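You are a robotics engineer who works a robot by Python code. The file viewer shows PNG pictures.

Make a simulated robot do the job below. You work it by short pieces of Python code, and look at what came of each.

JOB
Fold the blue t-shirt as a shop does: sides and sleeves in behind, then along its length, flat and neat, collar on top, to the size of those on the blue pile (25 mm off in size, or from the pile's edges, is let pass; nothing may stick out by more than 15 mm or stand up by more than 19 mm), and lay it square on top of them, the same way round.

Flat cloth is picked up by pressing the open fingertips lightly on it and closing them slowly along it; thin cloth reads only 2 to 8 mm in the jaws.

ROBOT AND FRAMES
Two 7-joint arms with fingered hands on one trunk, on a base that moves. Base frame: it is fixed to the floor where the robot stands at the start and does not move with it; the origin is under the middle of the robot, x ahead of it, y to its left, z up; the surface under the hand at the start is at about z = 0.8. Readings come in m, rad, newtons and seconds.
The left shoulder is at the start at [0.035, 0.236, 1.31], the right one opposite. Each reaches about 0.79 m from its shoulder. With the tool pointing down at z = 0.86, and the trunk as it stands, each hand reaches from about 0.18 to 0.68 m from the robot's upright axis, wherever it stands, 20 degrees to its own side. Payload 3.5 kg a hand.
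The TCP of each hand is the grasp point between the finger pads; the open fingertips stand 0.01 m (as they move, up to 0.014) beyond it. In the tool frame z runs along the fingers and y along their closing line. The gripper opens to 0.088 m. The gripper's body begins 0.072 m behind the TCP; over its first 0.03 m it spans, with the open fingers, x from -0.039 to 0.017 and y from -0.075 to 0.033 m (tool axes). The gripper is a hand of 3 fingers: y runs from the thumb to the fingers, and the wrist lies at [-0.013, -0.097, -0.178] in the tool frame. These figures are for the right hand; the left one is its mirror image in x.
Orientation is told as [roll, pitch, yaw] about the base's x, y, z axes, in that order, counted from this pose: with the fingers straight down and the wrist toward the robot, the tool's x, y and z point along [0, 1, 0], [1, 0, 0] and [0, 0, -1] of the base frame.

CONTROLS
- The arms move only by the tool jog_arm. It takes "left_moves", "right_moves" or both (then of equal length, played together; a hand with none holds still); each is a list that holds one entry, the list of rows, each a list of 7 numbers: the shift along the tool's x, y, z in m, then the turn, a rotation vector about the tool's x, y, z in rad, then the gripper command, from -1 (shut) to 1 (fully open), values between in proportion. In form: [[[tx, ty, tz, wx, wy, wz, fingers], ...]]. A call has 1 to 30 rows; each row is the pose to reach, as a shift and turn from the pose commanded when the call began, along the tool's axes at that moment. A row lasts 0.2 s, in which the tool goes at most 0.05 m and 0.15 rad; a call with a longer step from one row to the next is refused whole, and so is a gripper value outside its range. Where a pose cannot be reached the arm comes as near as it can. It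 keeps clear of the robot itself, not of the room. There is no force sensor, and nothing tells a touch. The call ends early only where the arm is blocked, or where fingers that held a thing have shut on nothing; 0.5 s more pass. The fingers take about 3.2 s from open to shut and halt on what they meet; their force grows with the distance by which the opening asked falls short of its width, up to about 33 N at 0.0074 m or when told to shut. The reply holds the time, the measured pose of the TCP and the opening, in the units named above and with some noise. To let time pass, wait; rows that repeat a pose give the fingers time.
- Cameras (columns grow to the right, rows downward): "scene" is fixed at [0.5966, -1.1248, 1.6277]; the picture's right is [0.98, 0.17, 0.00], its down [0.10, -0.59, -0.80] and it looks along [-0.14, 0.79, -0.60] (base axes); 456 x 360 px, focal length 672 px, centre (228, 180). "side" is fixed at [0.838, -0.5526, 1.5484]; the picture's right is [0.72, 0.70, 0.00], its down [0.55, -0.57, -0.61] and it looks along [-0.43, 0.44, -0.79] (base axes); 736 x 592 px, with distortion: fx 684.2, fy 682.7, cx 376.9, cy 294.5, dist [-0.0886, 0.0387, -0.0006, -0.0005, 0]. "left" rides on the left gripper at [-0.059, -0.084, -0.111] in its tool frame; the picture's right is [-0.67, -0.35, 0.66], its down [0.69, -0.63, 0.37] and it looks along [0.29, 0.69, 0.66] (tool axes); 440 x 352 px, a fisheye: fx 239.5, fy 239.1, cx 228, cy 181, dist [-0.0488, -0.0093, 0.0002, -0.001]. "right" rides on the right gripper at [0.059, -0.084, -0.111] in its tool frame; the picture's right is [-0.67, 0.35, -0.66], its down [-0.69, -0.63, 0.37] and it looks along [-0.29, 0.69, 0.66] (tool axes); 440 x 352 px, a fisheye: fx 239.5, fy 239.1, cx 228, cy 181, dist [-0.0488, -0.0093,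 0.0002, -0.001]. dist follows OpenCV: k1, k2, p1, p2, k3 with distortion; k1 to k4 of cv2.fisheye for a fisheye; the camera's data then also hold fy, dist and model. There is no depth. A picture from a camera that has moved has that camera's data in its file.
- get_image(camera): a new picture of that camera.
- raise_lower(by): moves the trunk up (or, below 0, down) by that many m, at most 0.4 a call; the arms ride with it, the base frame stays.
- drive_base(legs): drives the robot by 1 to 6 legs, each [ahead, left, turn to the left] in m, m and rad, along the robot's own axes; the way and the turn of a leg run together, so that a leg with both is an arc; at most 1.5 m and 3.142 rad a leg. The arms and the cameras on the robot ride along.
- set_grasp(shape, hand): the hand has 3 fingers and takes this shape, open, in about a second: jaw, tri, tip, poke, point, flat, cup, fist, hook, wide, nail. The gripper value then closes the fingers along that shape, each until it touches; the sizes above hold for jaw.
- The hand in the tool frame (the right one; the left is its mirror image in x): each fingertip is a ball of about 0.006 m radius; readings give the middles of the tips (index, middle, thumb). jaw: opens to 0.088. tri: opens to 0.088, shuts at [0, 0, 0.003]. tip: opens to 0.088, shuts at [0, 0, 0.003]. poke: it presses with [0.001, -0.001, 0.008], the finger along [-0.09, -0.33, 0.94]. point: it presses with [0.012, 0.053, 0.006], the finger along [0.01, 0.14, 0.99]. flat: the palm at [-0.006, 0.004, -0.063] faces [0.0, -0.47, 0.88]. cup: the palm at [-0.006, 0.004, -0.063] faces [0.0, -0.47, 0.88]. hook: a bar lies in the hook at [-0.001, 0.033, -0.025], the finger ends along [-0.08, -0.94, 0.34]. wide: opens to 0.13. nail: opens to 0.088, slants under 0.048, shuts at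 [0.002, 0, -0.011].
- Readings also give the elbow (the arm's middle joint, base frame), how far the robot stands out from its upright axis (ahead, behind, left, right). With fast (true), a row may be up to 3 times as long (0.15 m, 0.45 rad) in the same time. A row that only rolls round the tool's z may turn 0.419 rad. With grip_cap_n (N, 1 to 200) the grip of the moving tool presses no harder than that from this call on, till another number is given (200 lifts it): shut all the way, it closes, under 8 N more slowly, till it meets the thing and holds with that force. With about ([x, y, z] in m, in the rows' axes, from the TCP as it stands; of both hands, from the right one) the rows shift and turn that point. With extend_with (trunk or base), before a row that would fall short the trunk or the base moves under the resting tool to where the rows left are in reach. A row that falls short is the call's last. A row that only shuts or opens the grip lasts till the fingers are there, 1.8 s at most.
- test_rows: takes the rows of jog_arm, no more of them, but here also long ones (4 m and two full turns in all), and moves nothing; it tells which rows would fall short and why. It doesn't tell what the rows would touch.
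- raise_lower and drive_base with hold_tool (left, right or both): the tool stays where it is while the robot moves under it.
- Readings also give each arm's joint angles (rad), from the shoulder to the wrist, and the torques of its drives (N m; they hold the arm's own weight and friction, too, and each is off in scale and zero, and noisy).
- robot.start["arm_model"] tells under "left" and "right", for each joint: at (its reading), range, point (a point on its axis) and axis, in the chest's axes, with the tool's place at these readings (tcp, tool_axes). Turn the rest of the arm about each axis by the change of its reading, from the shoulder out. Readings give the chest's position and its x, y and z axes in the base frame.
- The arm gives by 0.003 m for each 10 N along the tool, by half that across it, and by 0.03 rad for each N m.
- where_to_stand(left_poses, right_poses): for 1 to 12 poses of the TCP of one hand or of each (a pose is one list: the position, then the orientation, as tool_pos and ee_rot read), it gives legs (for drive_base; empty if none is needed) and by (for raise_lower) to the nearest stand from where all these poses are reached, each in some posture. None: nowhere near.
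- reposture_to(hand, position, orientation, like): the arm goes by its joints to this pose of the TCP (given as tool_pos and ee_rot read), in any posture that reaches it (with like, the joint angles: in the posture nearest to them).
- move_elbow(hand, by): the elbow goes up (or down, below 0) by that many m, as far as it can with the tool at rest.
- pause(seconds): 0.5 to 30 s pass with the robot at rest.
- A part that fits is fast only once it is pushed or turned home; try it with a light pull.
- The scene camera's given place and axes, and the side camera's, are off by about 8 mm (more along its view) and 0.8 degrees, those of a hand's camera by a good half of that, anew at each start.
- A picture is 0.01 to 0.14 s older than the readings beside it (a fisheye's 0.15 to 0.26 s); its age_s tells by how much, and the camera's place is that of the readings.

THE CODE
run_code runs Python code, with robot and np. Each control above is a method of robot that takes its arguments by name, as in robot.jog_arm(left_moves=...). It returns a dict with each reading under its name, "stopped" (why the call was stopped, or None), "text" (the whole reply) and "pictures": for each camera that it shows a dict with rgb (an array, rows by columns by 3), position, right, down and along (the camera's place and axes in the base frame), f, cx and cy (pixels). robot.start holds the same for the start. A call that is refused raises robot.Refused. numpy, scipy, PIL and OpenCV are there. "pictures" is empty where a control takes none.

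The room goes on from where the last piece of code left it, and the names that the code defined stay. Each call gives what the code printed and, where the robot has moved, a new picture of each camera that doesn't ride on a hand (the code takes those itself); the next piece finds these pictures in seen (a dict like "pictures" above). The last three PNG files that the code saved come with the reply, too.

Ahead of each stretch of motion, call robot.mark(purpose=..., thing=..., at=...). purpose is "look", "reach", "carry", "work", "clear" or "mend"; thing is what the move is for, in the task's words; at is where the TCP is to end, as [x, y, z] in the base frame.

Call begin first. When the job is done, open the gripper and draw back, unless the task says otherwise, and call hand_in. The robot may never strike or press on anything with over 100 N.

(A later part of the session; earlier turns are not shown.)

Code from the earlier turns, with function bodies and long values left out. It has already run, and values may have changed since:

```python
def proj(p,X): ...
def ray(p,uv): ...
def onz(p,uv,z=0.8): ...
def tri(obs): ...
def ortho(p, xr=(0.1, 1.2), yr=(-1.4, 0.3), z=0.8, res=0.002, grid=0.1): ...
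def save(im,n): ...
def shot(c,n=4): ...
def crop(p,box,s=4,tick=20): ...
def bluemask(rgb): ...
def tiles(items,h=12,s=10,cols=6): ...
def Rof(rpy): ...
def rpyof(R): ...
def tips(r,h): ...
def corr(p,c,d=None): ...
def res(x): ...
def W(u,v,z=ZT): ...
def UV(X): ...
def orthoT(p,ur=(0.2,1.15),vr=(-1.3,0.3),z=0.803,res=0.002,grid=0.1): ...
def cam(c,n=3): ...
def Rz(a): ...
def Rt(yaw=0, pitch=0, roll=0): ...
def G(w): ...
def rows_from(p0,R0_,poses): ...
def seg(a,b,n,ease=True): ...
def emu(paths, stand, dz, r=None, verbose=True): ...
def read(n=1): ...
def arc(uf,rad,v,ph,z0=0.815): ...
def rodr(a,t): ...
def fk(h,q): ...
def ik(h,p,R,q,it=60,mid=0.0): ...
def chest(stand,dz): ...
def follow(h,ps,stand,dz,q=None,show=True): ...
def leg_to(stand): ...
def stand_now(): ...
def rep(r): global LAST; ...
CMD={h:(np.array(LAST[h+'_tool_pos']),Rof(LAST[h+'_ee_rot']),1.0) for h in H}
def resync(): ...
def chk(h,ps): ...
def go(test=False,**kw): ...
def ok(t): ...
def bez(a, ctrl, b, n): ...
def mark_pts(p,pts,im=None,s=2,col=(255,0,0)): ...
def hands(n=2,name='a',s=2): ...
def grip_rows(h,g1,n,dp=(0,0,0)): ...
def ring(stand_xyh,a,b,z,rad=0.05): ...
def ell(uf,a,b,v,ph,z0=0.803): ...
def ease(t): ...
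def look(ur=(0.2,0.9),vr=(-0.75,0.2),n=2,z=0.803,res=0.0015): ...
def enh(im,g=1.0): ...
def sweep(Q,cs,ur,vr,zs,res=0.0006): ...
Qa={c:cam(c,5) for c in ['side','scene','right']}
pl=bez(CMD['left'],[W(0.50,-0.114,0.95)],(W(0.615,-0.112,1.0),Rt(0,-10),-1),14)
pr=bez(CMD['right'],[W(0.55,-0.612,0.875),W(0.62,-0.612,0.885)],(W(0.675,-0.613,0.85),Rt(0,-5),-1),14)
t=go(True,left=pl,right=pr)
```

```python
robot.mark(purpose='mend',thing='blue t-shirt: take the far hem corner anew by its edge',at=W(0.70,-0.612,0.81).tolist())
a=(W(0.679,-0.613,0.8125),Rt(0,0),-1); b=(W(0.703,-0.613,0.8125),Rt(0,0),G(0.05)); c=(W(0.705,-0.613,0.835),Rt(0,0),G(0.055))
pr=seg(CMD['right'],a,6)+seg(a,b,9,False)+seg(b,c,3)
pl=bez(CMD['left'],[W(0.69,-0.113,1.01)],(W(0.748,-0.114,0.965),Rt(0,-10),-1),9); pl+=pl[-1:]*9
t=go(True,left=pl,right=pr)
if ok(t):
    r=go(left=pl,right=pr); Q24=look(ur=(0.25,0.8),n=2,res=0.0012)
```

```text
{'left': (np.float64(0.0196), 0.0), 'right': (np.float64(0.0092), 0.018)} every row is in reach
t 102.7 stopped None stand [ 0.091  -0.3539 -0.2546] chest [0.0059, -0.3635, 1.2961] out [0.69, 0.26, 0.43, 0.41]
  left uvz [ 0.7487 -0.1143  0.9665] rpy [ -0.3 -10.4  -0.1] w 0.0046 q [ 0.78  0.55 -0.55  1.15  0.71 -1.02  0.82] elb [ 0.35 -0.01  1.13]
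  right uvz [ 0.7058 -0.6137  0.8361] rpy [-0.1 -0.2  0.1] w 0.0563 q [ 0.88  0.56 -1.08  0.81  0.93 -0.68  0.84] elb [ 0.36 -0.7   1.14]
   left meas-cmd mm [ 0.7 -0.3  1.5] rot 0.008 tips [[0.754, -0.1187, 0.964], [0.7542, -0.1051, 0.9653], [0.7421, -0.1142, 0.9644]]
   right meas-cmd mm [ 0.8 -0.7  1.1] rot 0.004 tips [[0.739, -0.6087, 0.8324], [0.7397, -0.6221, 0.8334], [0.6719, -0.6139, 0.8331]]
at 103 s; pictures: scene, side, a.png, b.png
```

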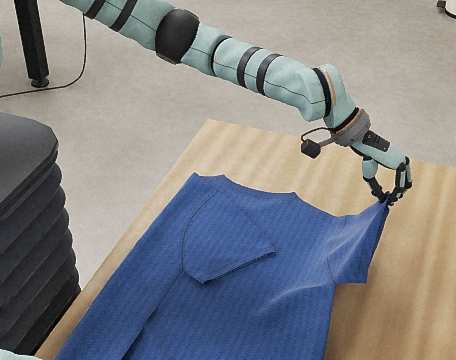

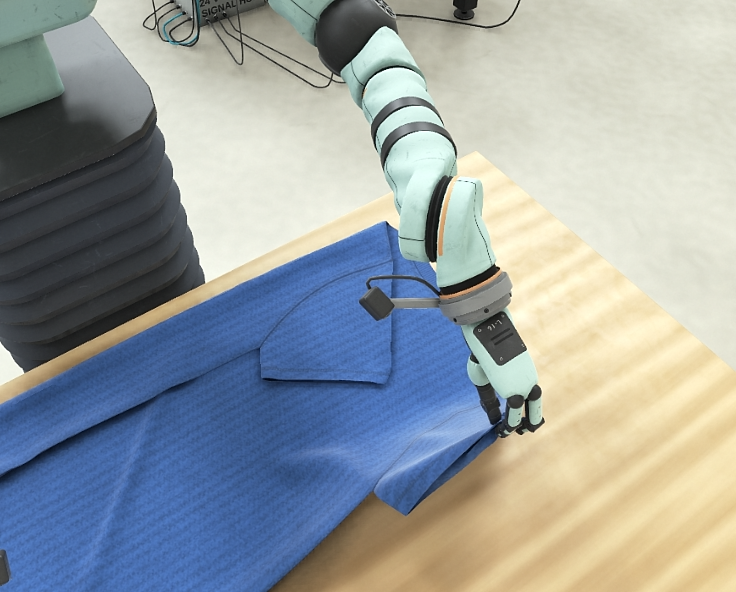

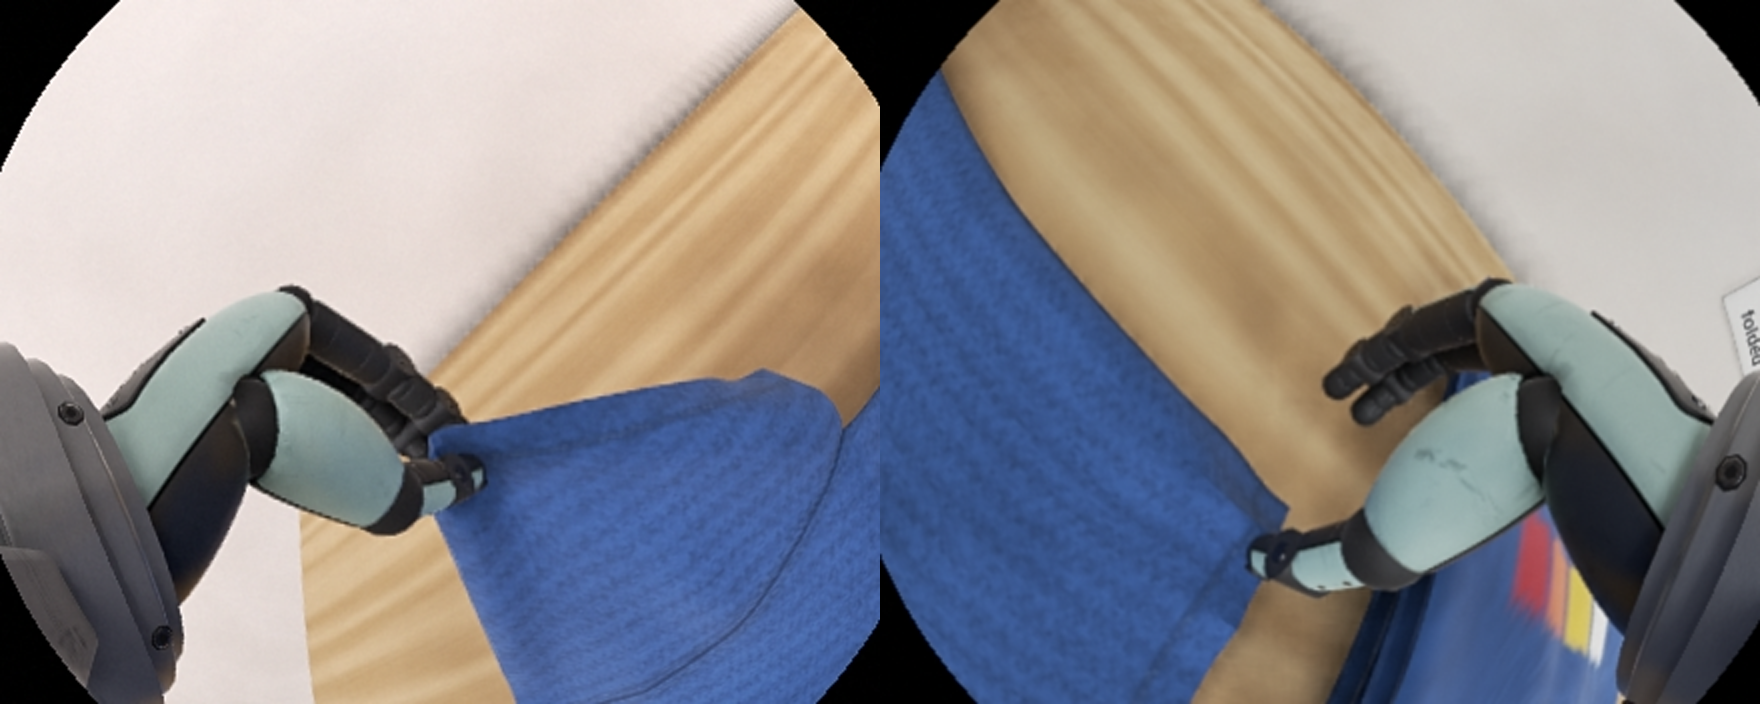

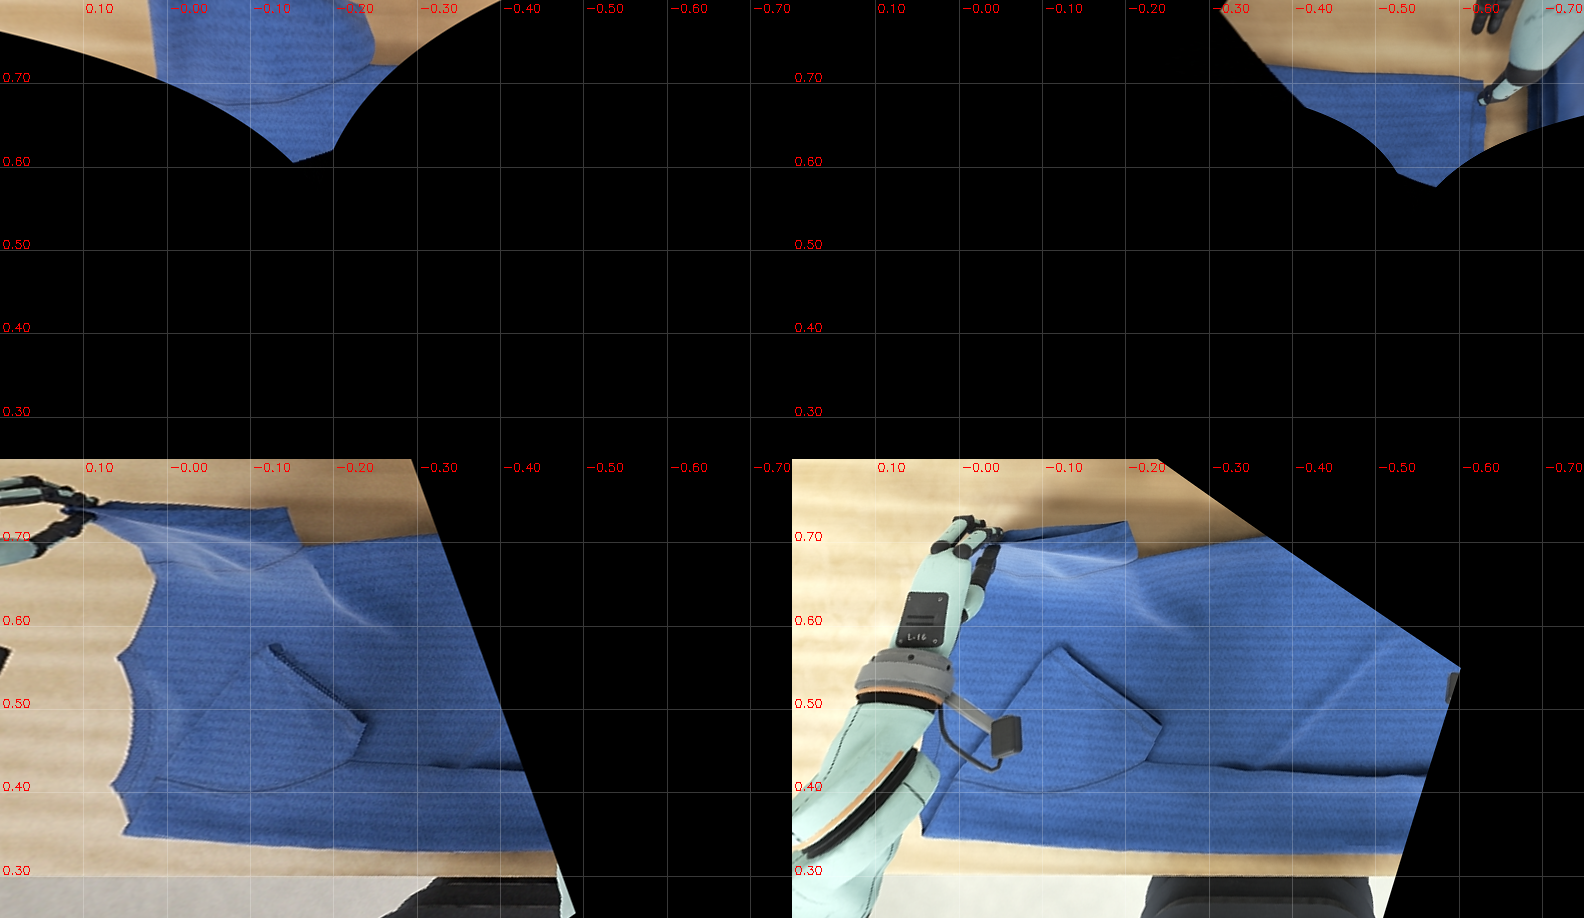

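```python
a=(W(0.700,-0.609,0.8085),Rt(0,2.5),G(0.036))
pr=seg(CMD['right'],(W(0.700,-0.609,0.822),Rt(0,2.5),G(0.036)),4); pr+=seg(pr[-1],a,3)
pr+=seg(a,(a[0],a[1],-1),10,False); pr+=pr[-1:]
r=go(right=pr); print(r['right_fingertips']); Q25=look(ur=(0.25,0.8),n=1,res=0.0012)
```

```text
t 107.2 stopped None stand [ 0.091  -0.3539 -0.2546] chest [0.0058, -0.3633, 1.2961] out [0.69, 0.26, 0.43, 0.38]
  left uvz [ 0.7488 -0.1141  0.9665] rpy [ -0.3 -10.4  -0.1] w 0.0046 q [ 0.78  0.55 -0.55  1.15  0.71 -1.02  0.82] elb [ 0.35 -0.01  1.13]
  right uvz [ 0.7009 -0.61    0.8102] rpy [-0.4  2.4  0.1] w 0.0064 q [ 0.89  0.46 -1.09  0.63  1.01 -0.62  0.7 ] elb [ 0.36 -0.67  1.13]
   left meas-cmd mm [ 0.8 -0.1  1.5] rot 0.008 tips [[0.754, -0.1185, 0.964], [0.7542, -0.1049, 0.9653], [0.7422, -0.114, 0.9644]]
   right meas-cmd mm [ 0.9 -1.   1.7] rot 0.008 tips [[0.7057, -0.6049, 0.8083], [0.7083, -0.6186, 0.8076], [0.6994, -0.6097, 0.8103]]
[[0.0051, 0.0049, 0.0017], [-0.0086, 0.0075, 0.0023], [0.0003, -0.0015, 0.0]]
at 107 s; pictures: scene, side, a.png, b.png
```

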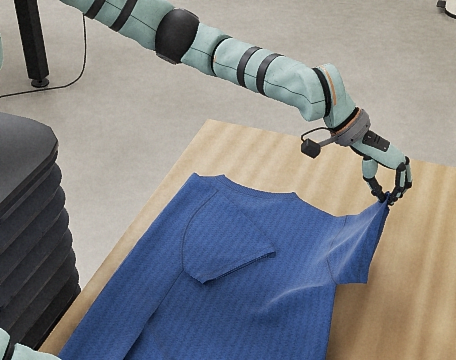

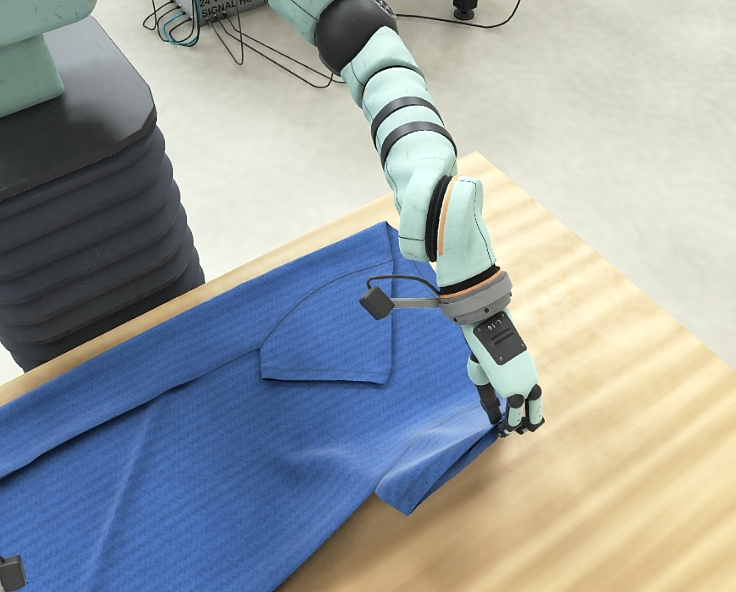

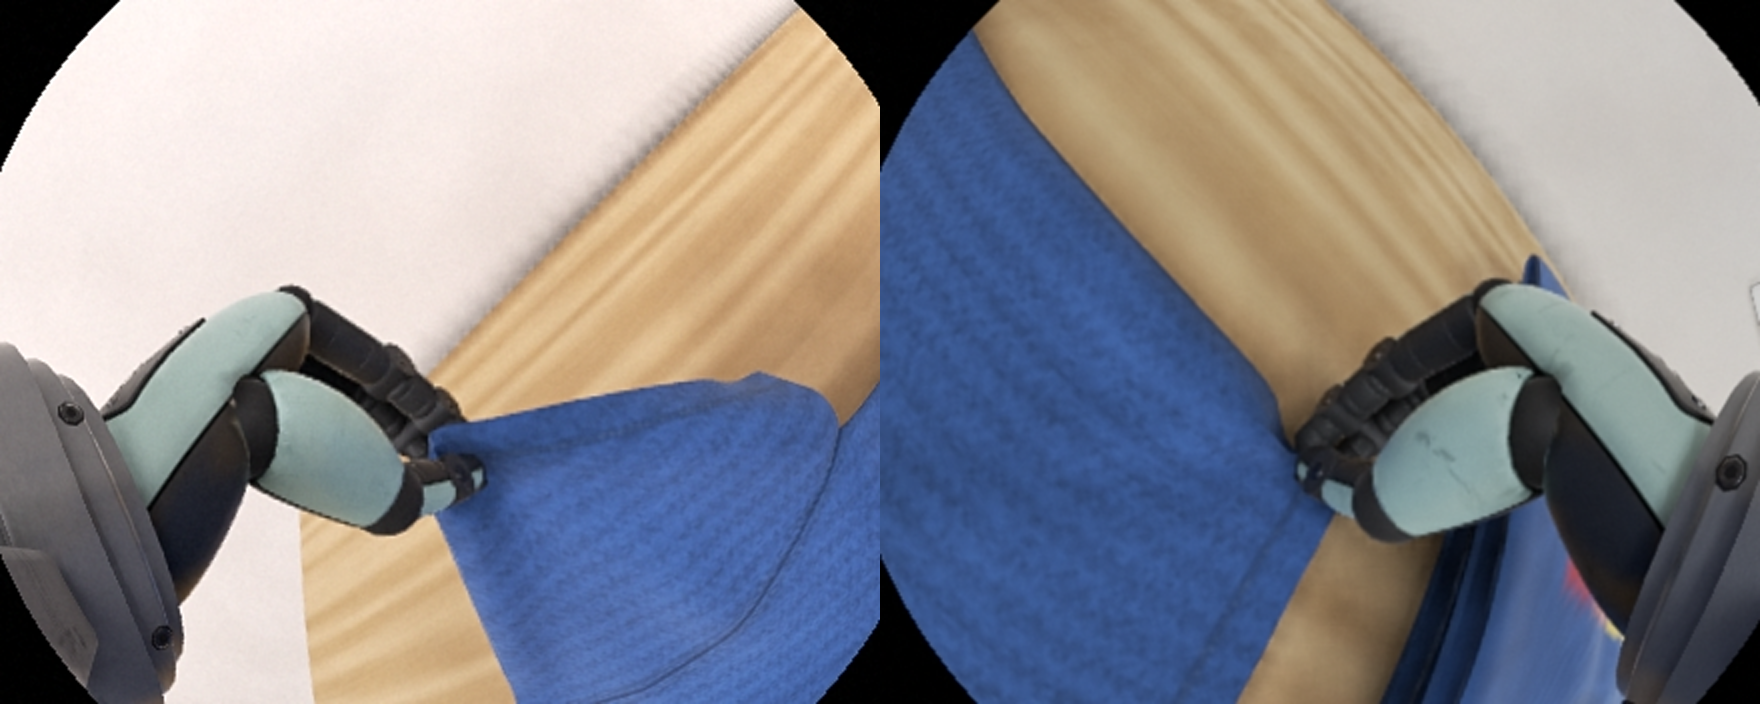

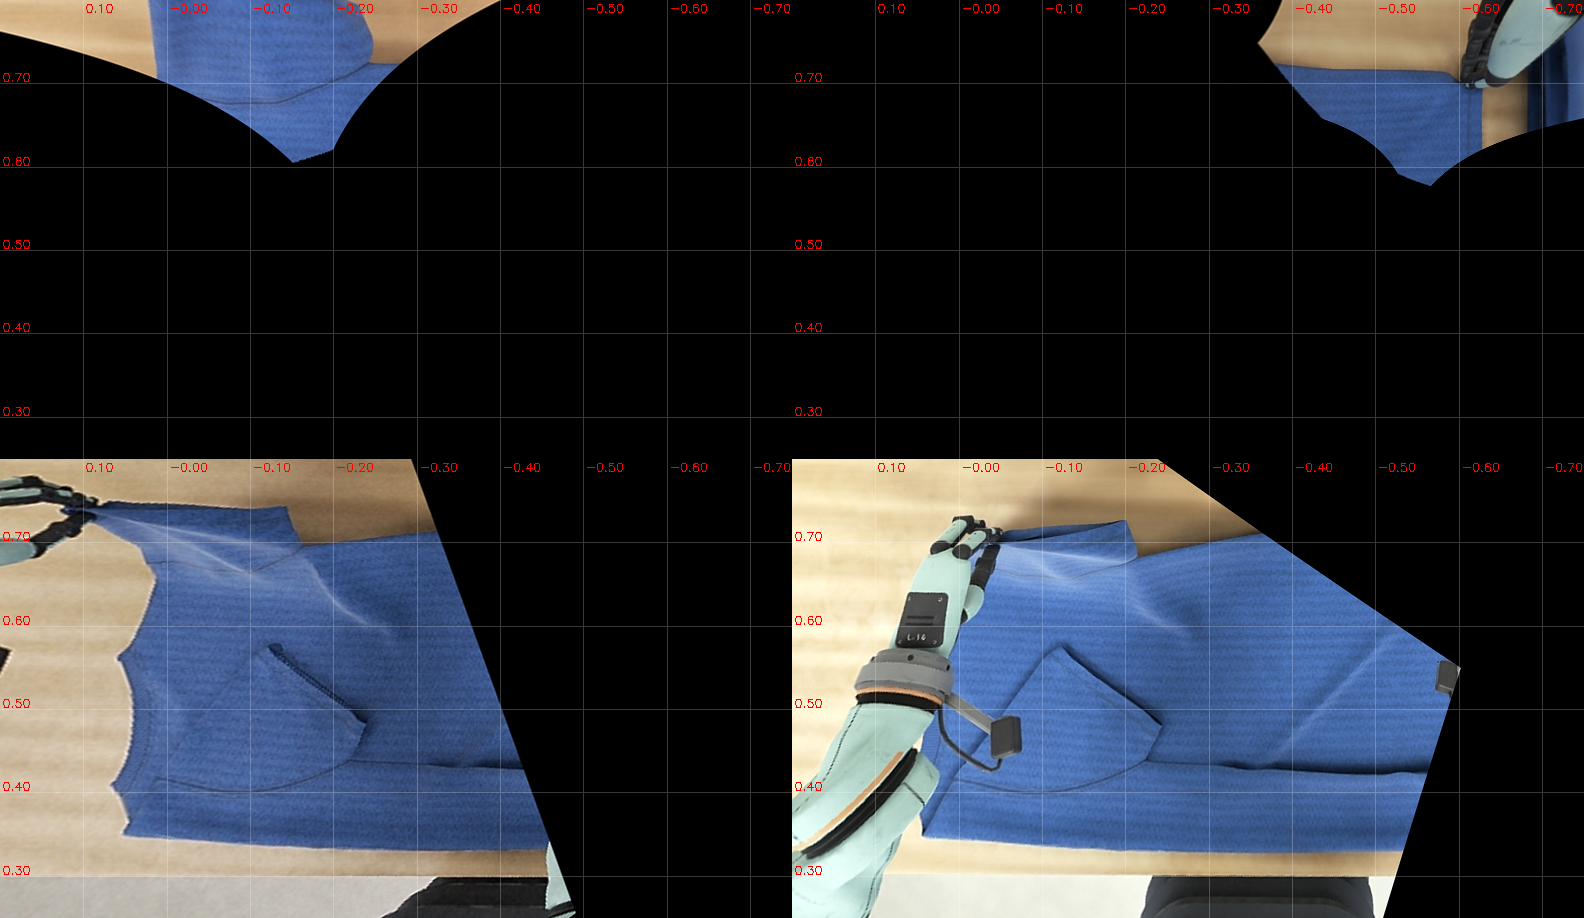

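```python
robot.mark(purpose='work',thing='blue t-shirt: fold the far side and sleeve in',at=W(0.43,-0.118,0.84).tolist())
n=22; pl=[];pr=[]
for i in range(1,n+1):
    t=ease(i/n); phl=129-t*(129-10.5); phr=175-t*(175-19)
    rl=np.interp(phl,[10,45,90,129],[0.189,0.185,0.207,0.21]); rr=np.interp(phr,[19,45,90,175],[0.09,0.088,0.098,0.097])
    pl.append((ell(0.616,rl,rl,-0.114-0.005*t,phl),Rt(0,-10-16*t),-1))
    pr.append((ell(0.603,rr,rr,-0.609-0.002*t,phr),Rt(0,2.5-28*t),-1))
print(UV(pl[-1][0]),UV(pr[-1][0]),max(np.linalg.norm(a[0]-b[0]) for a,b in zip(pl,pr)))
t=go(True,left=pl,right=pr)
if ok(t):
    r=go(left=pl,right=pr); Q26=look(ur=(0.25,0.75),n=2,res=0.0012)
```

```text
[ 0.43022101 -0.119       0.8374321 ] [ 0.51790333 -0.611       0.83230113] 0.520072482901256
{'left': (np.float64(0.0237), 0.016), 'right': (np.float64(0.0151), 0.028)} every row is in reach
t 108.9 stopped stopped in row 7 (right hand): the held thing left the tool; the commanded pose is now the measured one stand [ 0.091  -0.3539 -0.2546] chest [0.0038, -0.363, 1.2965] out [0.62, 0.26, 0.49, 0.47]
  left uvz [ 0.6493 -0.1154  1.0094] rpy [ -0.2 -14.4  -0.1] w 0.0046 q [ 0.5   0.71 -0.47  1.78  0.68 -1.32  1.09] elb [0.27 0.05 1.1 ]
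  right uvz [ 0.6721 -0.6105  0.8728] rpy [-0.3 -4.7 -0.1] w 0.0 q [ 0.77  0.74 -1.03  1.26  0.7  -0.85  1.18] elb [ 0.32 -0.75  1.14]
   left meas-cmd mm [219.1   3.6 172. ] rot 0.203 tips [[0.6547, -0.1198, 1.0073], [0.6548, -0.1062, 1.0086], [0.6429, -0.1153, 1.0068]]
   right meas-cmd mm [154.2   0.5  40.5] rot 0.363 tips [[0.676, -0.6052, 0.8687], [0.674, -0.6194, 0.8697], [0.6695, -0.6112, 0.8712]]
time: 108.9
left_tool_pos: [0.6169, -0.2332, 1.0094]
left_ee_rot: [-0.004, -0.251, -0.188]
left_gripper_width: 0.0046
left_shape: jaw
left_fingertips: [[-0.0044, 0.0047, 0.0034], [0.0092, 0.0051, 0.0021], [0.0001, -0.0069, 0.0009]]
left_joint angles: [0.503, 0.71, -0.468, 1.78, 0.682, -1.316, 1.093]
left_joint torques: [12.98, 4.83, 3.94, 2.93, -0.31, 0.44, -0.14]
left_elbow: [0.28, 0.003, 1.104]
right_tool_pos: [0.5479, -0.724, 0.8728]
right_ee_rot: [-0.005, -0.082, -0.188]
right_gripper_width: 0.0
right_shape: jaw
right_fingertips: [[0.0053, 0.0036, 0.0044], [-0.0089, 0.0017, 0.0033], [-0.0007, -0.0027, 0.0014]]
right_joint angles: [0.766, 0.737, -1.033, 1.257, 0.702, -0.85, 1.185]
right_joint torques: [13.58, 4.66, 5.04, 1.78, -0.06, 0.08, 0.06]
right_elbow: [0.18, -0.801, 1.144]
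left joints allow a turn about the tool's z of: [4.712, -2.269]
right joints allow a turn about the tool's z of: [1.571, -0.349]
trunk travel left (down, up): [-0.371, 0.084]
robot x, y, heading: [0.0241, -0.3646, -0.19]
stands out: [0.62, 0.26, 0.49, 0.47]
chest position: [0.0038, -0.363, 1.2965]
chest axes: [[0.9815, -0.1901, -0.0214], [0.1902, 0.9818, -0.0001], [0.021, -0.004, 0.9998]]
stopped in row 7 (right hand): the held thing left the tool; the commanded pose is now the measured one
at 110 s; pictures: scene, side, a.png, b.png
```

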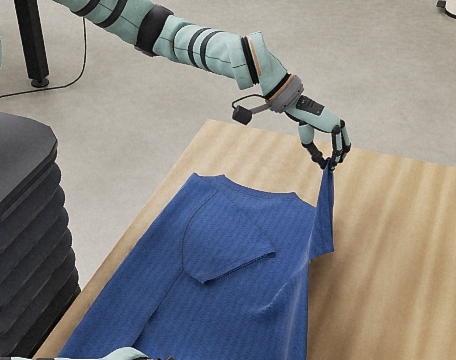

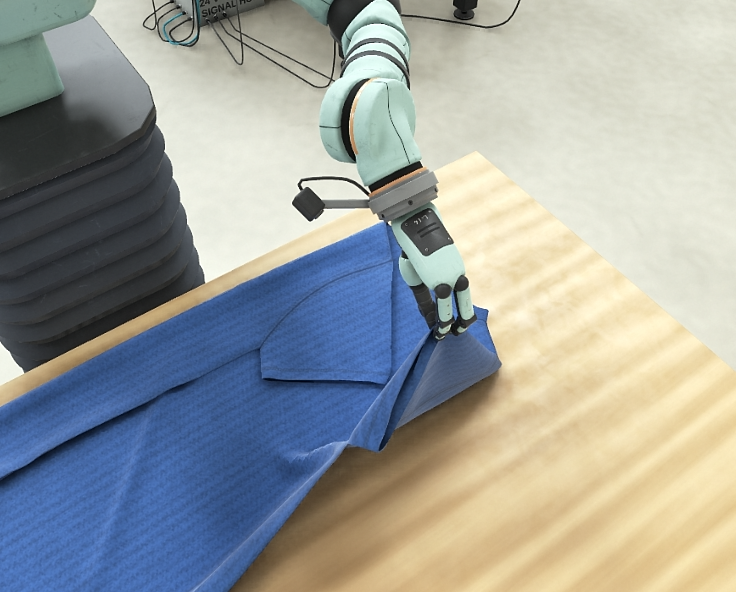

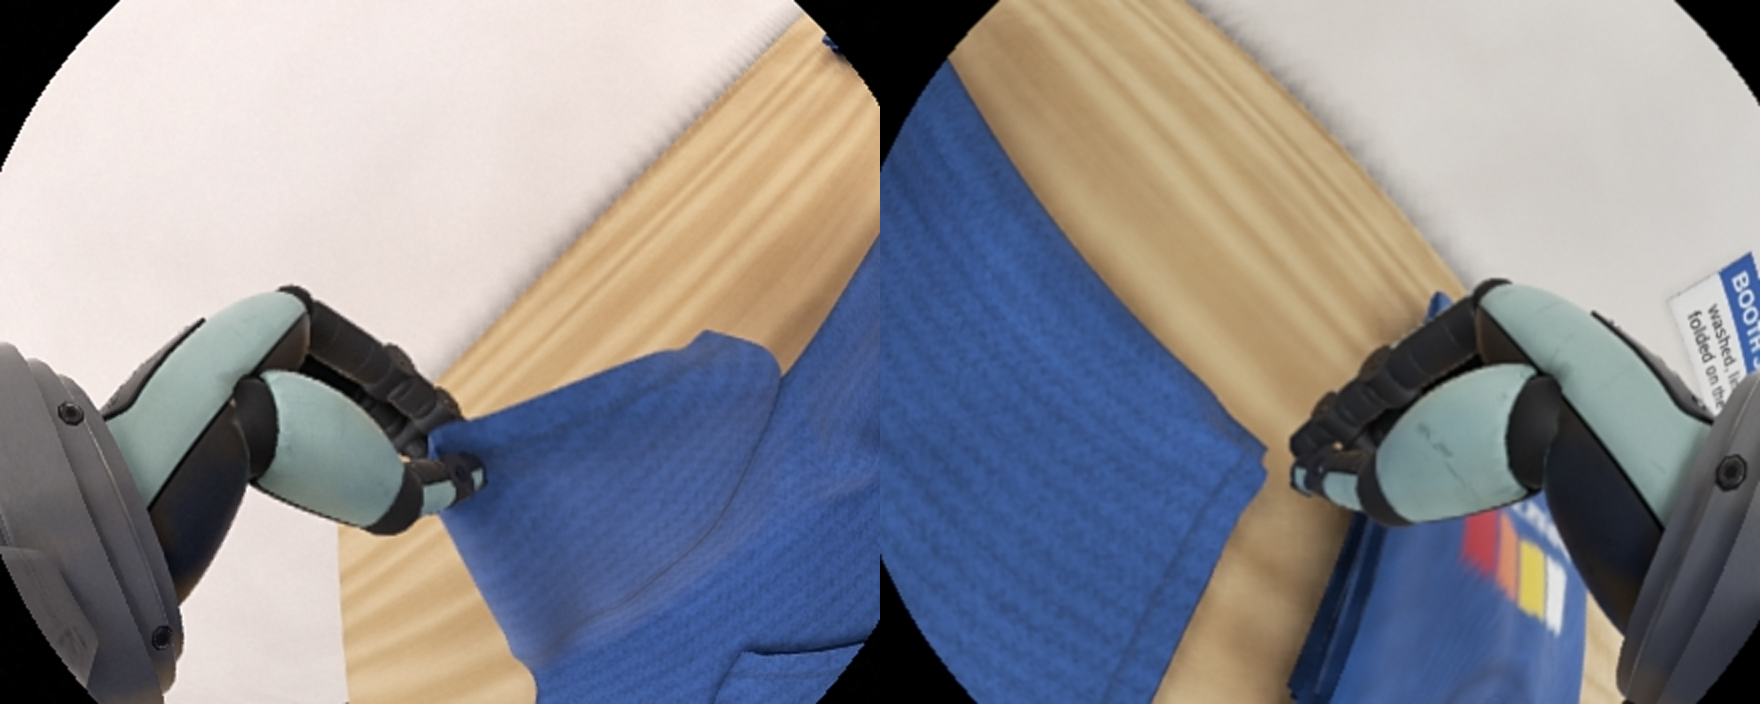

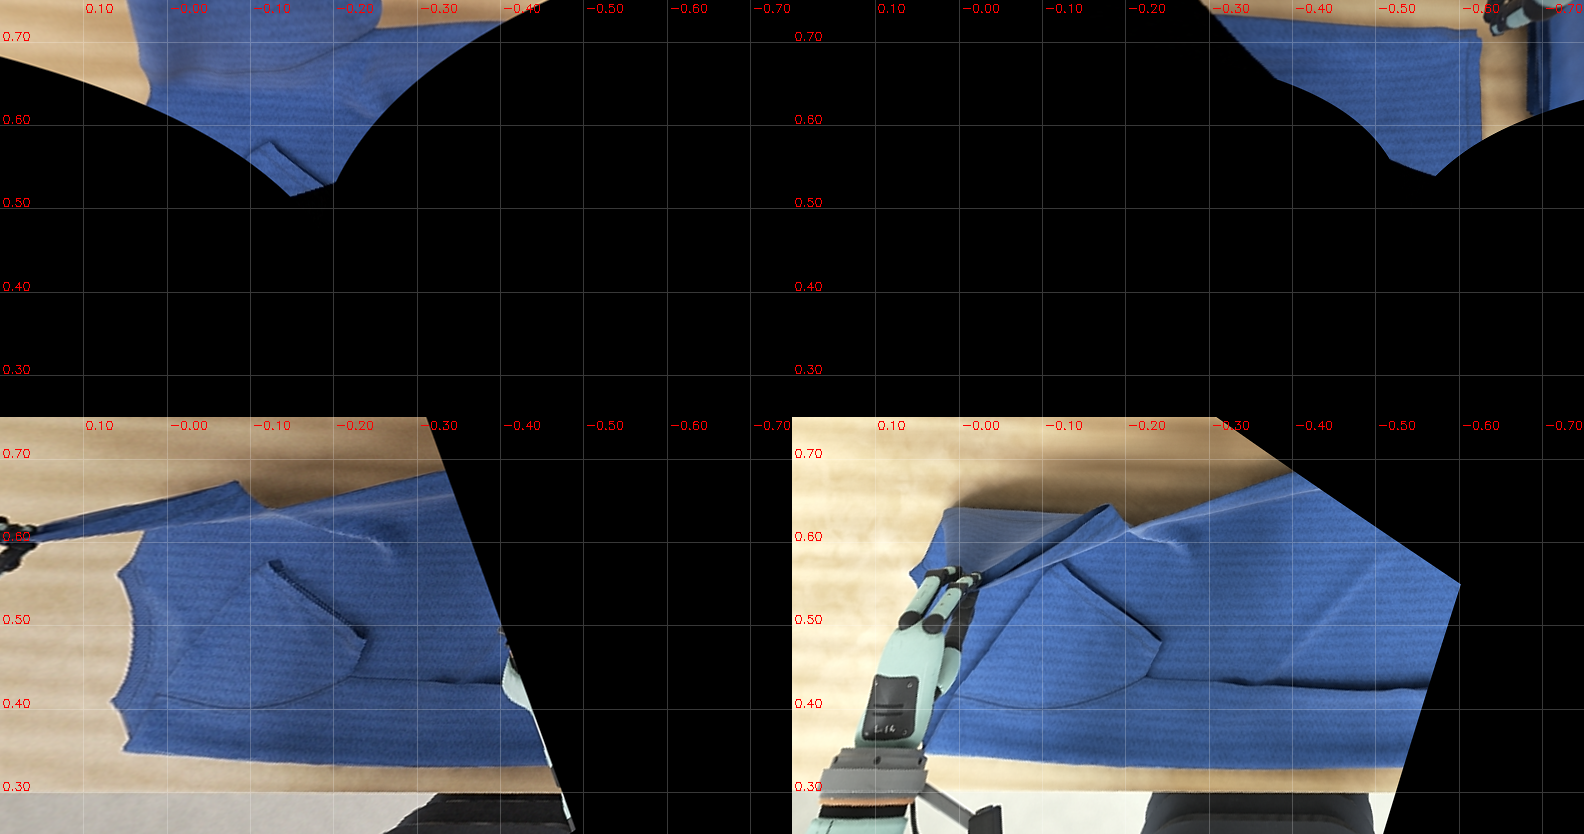

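```python
resync()
robot.mark(purpose='mend',thing='blue t-shirt: pinch the far hem corner again',at=W(0.67,-0.605,0.81).tolist())
print(UV(onz(Q26['right'],[(192,225),(170,200)],0.804)).round(4))
a=(W(0.679,-0.605,0.826),Rt(0,0),G(0.047)); b=(W(0.679,-0.605,0.8085),Rt(0,0),G(0.047))
pr=seg(CMD['right'],a,8)+seg(a,b,3)
r=go(right=pr)
if 0.0008<r['right_tool_pos'][2]-0.8085<0.0045:
    pr=grip_rows('right',-1,11,(-0.010,0,0)); r=go(right=pr+pr[-1:],grip_cap_n=14); print(r['right_fingertips'])
Q27=look(ur=(0.25,0.8),n=1,res=0.0012)
```

```text
[[ 0.7123 -0.62    0.804 ]
 [ 0.7167 -0.5889  0.804 ]]
t 112.2 stopped None stand [ 0.091  -0.3539 -0.2546] chest [0.0039, -0.3626, 1.2966] out [0.65, 0.26, 0.49, 0.41]
  left uvz [ 0.6497 -0.1148  1.0093] rpy [ -0.3 -14.2  -0.1] w 0.0046 q [ 0.5   0.71 -0.47  1.78  0.69 -1.32  1.09] elb [0.28 0.05 1.1 ]
  right uvz [ 0.6801 -0.6048  0.811 ] rpy [-0.2  0.  -0.1] w 0.0461 q [ 0.81  0.56 -1.1   0.88  0.8  -0.67  0.97] elb [ 0.34 -0.7   1.13]
   left meas-cmd mm [ 0.4  0.6 -0.1] rot 0.003 tips [[0.6551, -0.1192, 1.0072], [0.6552, -0.1056, 1.0085], [0.6433, -0.1147, 1.0067]]
   right meas-cmd mm [1.1 0.2 2.5] rot 0.004 tips [[0.7098, -0.6002, 0.8082], [0.7088, -0.6142, 0.8079], [0.6495, -0.6048, 0.809]]
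t 117.8 stopped None stand [ 0.091  -0.3539 -0.2546] chest [0.0045, -0.3626, 1.2966] out [0.62, 0.26, 0.49, 0.42]
  left uvz [ 0.6501 -0.1149  1.0091] rpy [ -0.3 -14.2  -0.1] w 0.0046 q [ 0.5   0.71 -0.47  1.78  0.69 -1.32  1.09] elb [0.28 0.05 1.1 ]
  right uvz [ 0.671  -0.6043  0.8106] rpy [-0.2 -0.1  0. ] w 0.0084 q [ 0.78  0.58 -1.08  0.95  0.76 -0.7   1.02] elb [ 0.34 -0.71  1.12]
   left meas-cmd mm [ 0.7  0.4 -0.3] rot 0.003 tips [[0.6554, -0.1194, 1.007], [0.6556, -0.1058, 1.0083], [0.6436, -0.1148, 1.0065]]
   right meas-cmd mm [2.  0.7 2.1] rot 0.005 tips [[0.6807, -0.5996, 0.8075], [0.6808, -0.6124, 0.809], [0.6684, -0.6037, 0.8104]]
[[0.0047, 0.0097, 0.0031], [-0.0081, 0.0098, 0.0017], [0.0006, -0.0026, 0.0002]]
at 118 s; pictures: scene, side, a.png, b.png
```

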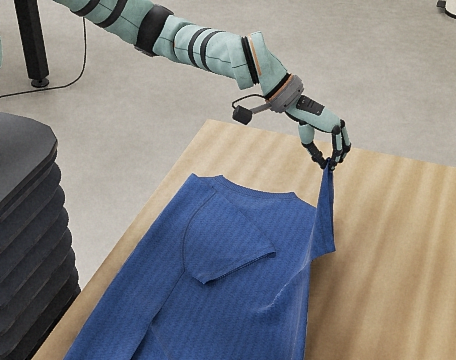

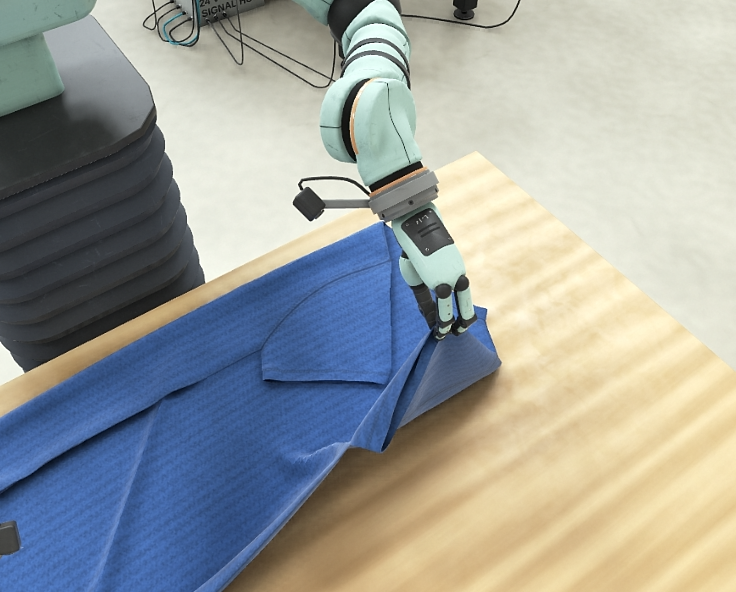

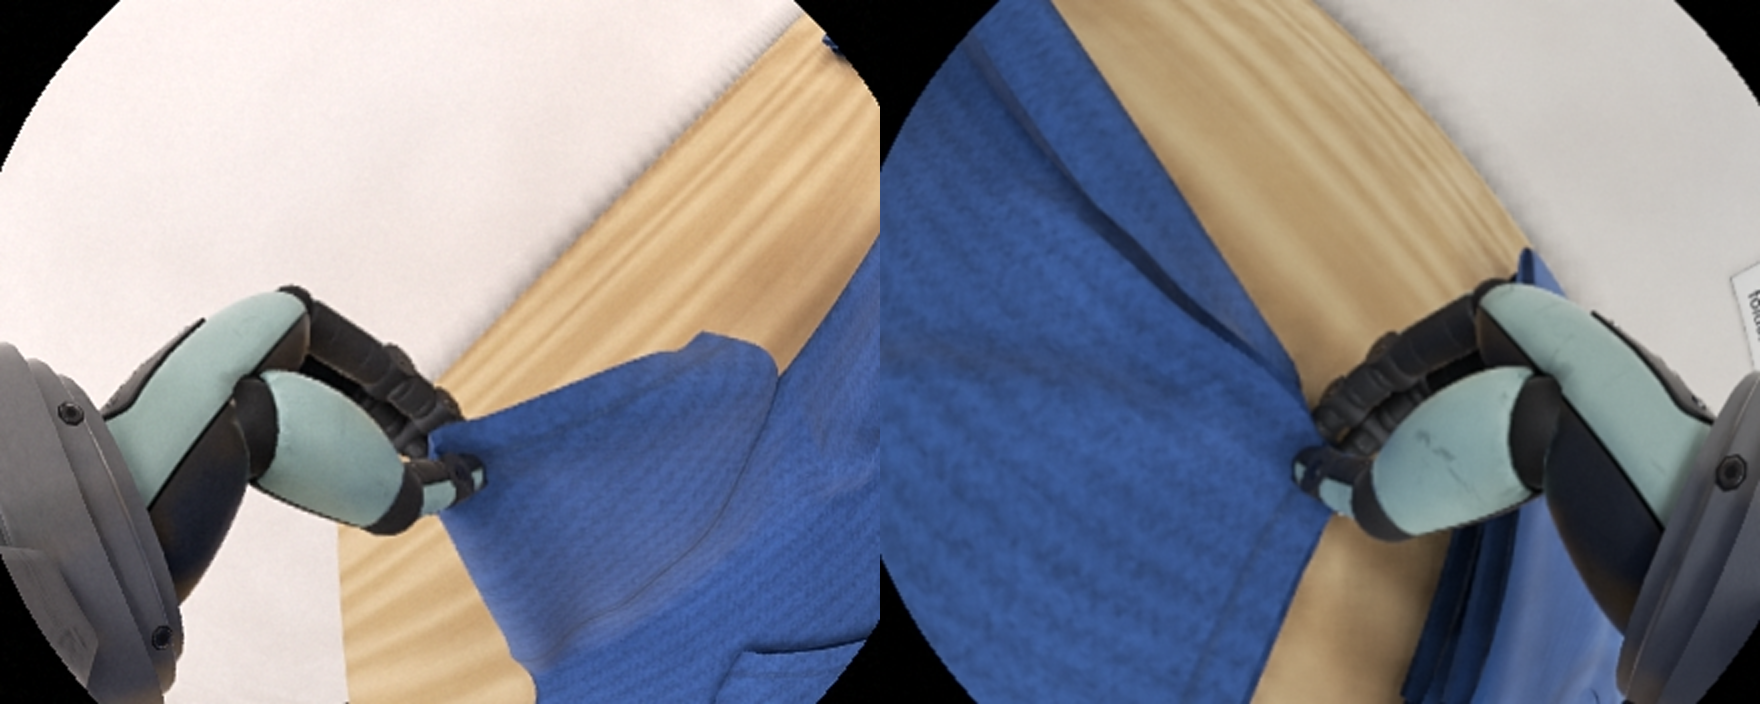

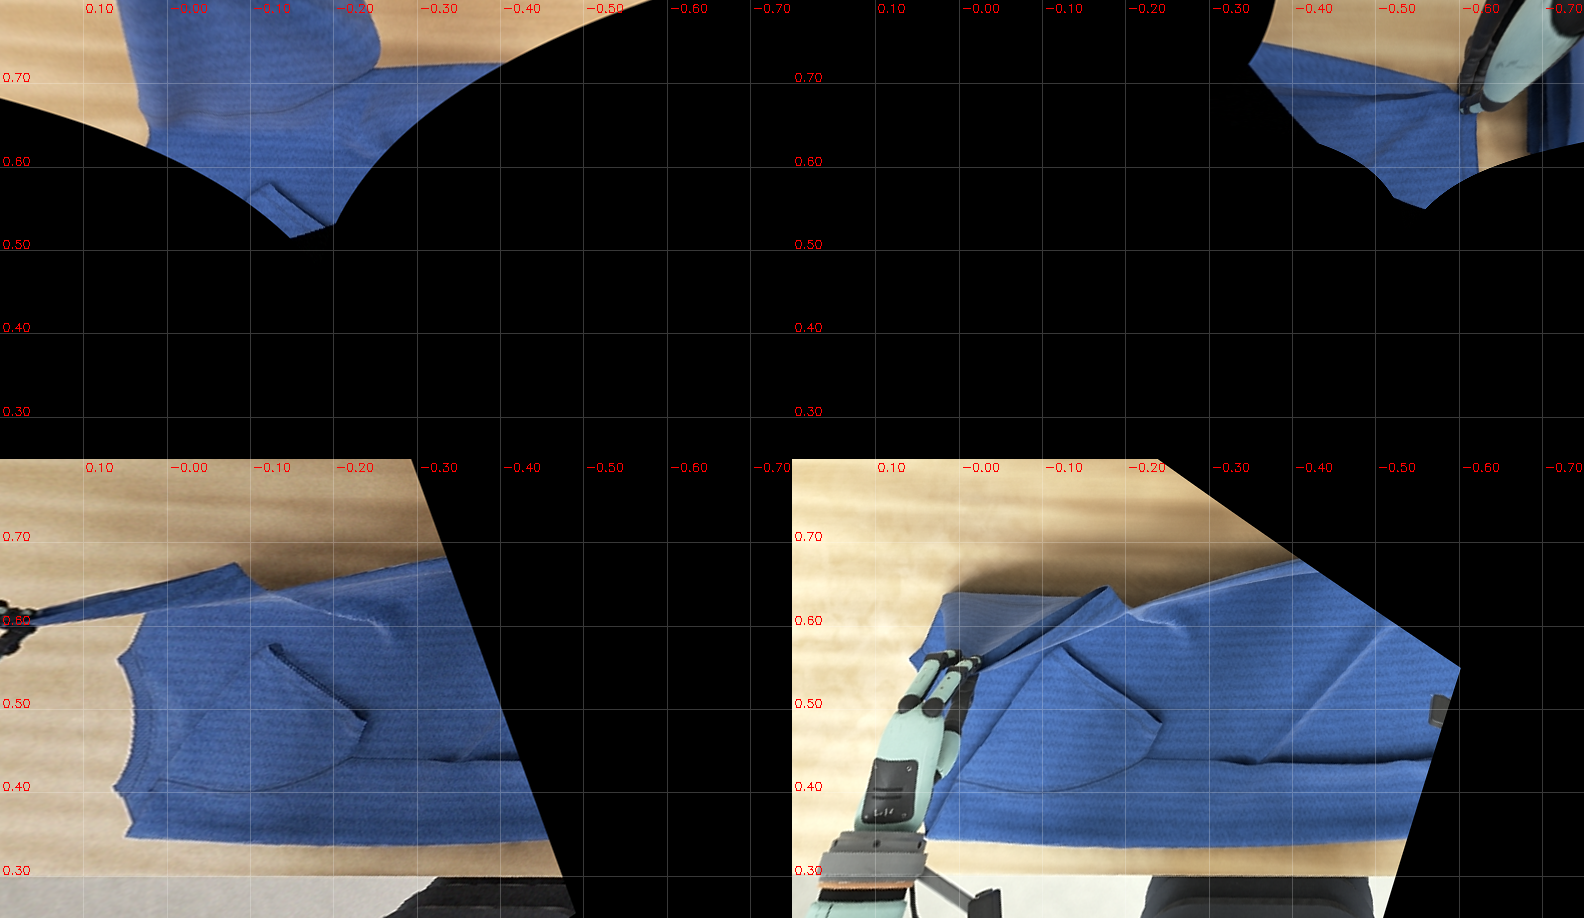

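```python
robot.mark(purpose='work',thing='blue t-shirt: fold the far side and sleeve in',at=W(0.432,-0.118,0.84).tolist())
n=17; pl=[];pr=[]
for i in range(1,n+1):
    t=ease(i/n); phr=172-t*(172-30); phl=99-max(0,(t-0.2)/0.8)**1.15*(99-10.5)
    rl=np.interp(phl,[10,45,90,99],[0.187,0.183,0.206,0.209]); rr=np.interp(phr,[30,90,172],[0.057,0.064,0.054])
    pl.append((ell(0.616,rl,rl,-0.1154-0.004*t,phl),Rt(0,-14-12*t),-1))
    pr.append((ell(0.616,rr,rr,-0.605-0.002*t,phr),Rt(0,-28*t),-1))
print(UV(pl[-1][0]),UV(pr[-1][0]),max(np.linalg.norm(a[0]-b[0]) for a,b in zip(pl,pr)))
t=go(True,left=pl,right=pr)
if ok(t):
    r=go(left=pl,right=pr); Q28=look(ur=(0.25,0.75),n=2,res=0.0012)
```

```text
[ 0.43218752 -0.1194      0.83706763] [ 0.56663655 -0.607       0.8315    ] 0.5270637810483026
{'left': (np.float64(0.028), 0.015), 'right': (np.float64(0.0115), 0.036)} every row is in reach
t 122.4 stopped None stand [ 0.091  -0.3539 -0.2546] chest [0.0027, -0.3629, 1.2967] out [0.51, 0.26, 0.47, 0.49]
  left uvz [ 0.433  -0.1186  0.8365] rpy [  0.2 -25.7  -0.4] w 0.0046 q [-0.3   0.59 -0.55  1.94 -0.56 -0.7   1.44] elb [0.04 0.04 1.05]
  right uvz [ 0.568  -0.6072  0.8312] rpy [ -0.  -27.8  -0.1] w 0.0067 q [ 0.19  0.68 -0.78  1.57 -0.45 -0.72  1.71] elb [ 0.18 -0.77  1.06]
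   left meas-cmd mm [ 0.8  0.8 -0.6] rot 0.008 tips [[0.4387, -0.1231, 0.8355], [0.4386, -0.1095, 0.8368], [0.4272, -0.1185, 0.8327]]
   right meas-cmd mm [ 1.3 -0.2 -0.3] rot 0.004 tips [[0.5769, -0.6018, 0.8326], [0.5762, -0.6173, 0.833], [0.5652, -0.6053, 0.8293]]
at 123 s; pictures: scene, side, a.png, b.png
```

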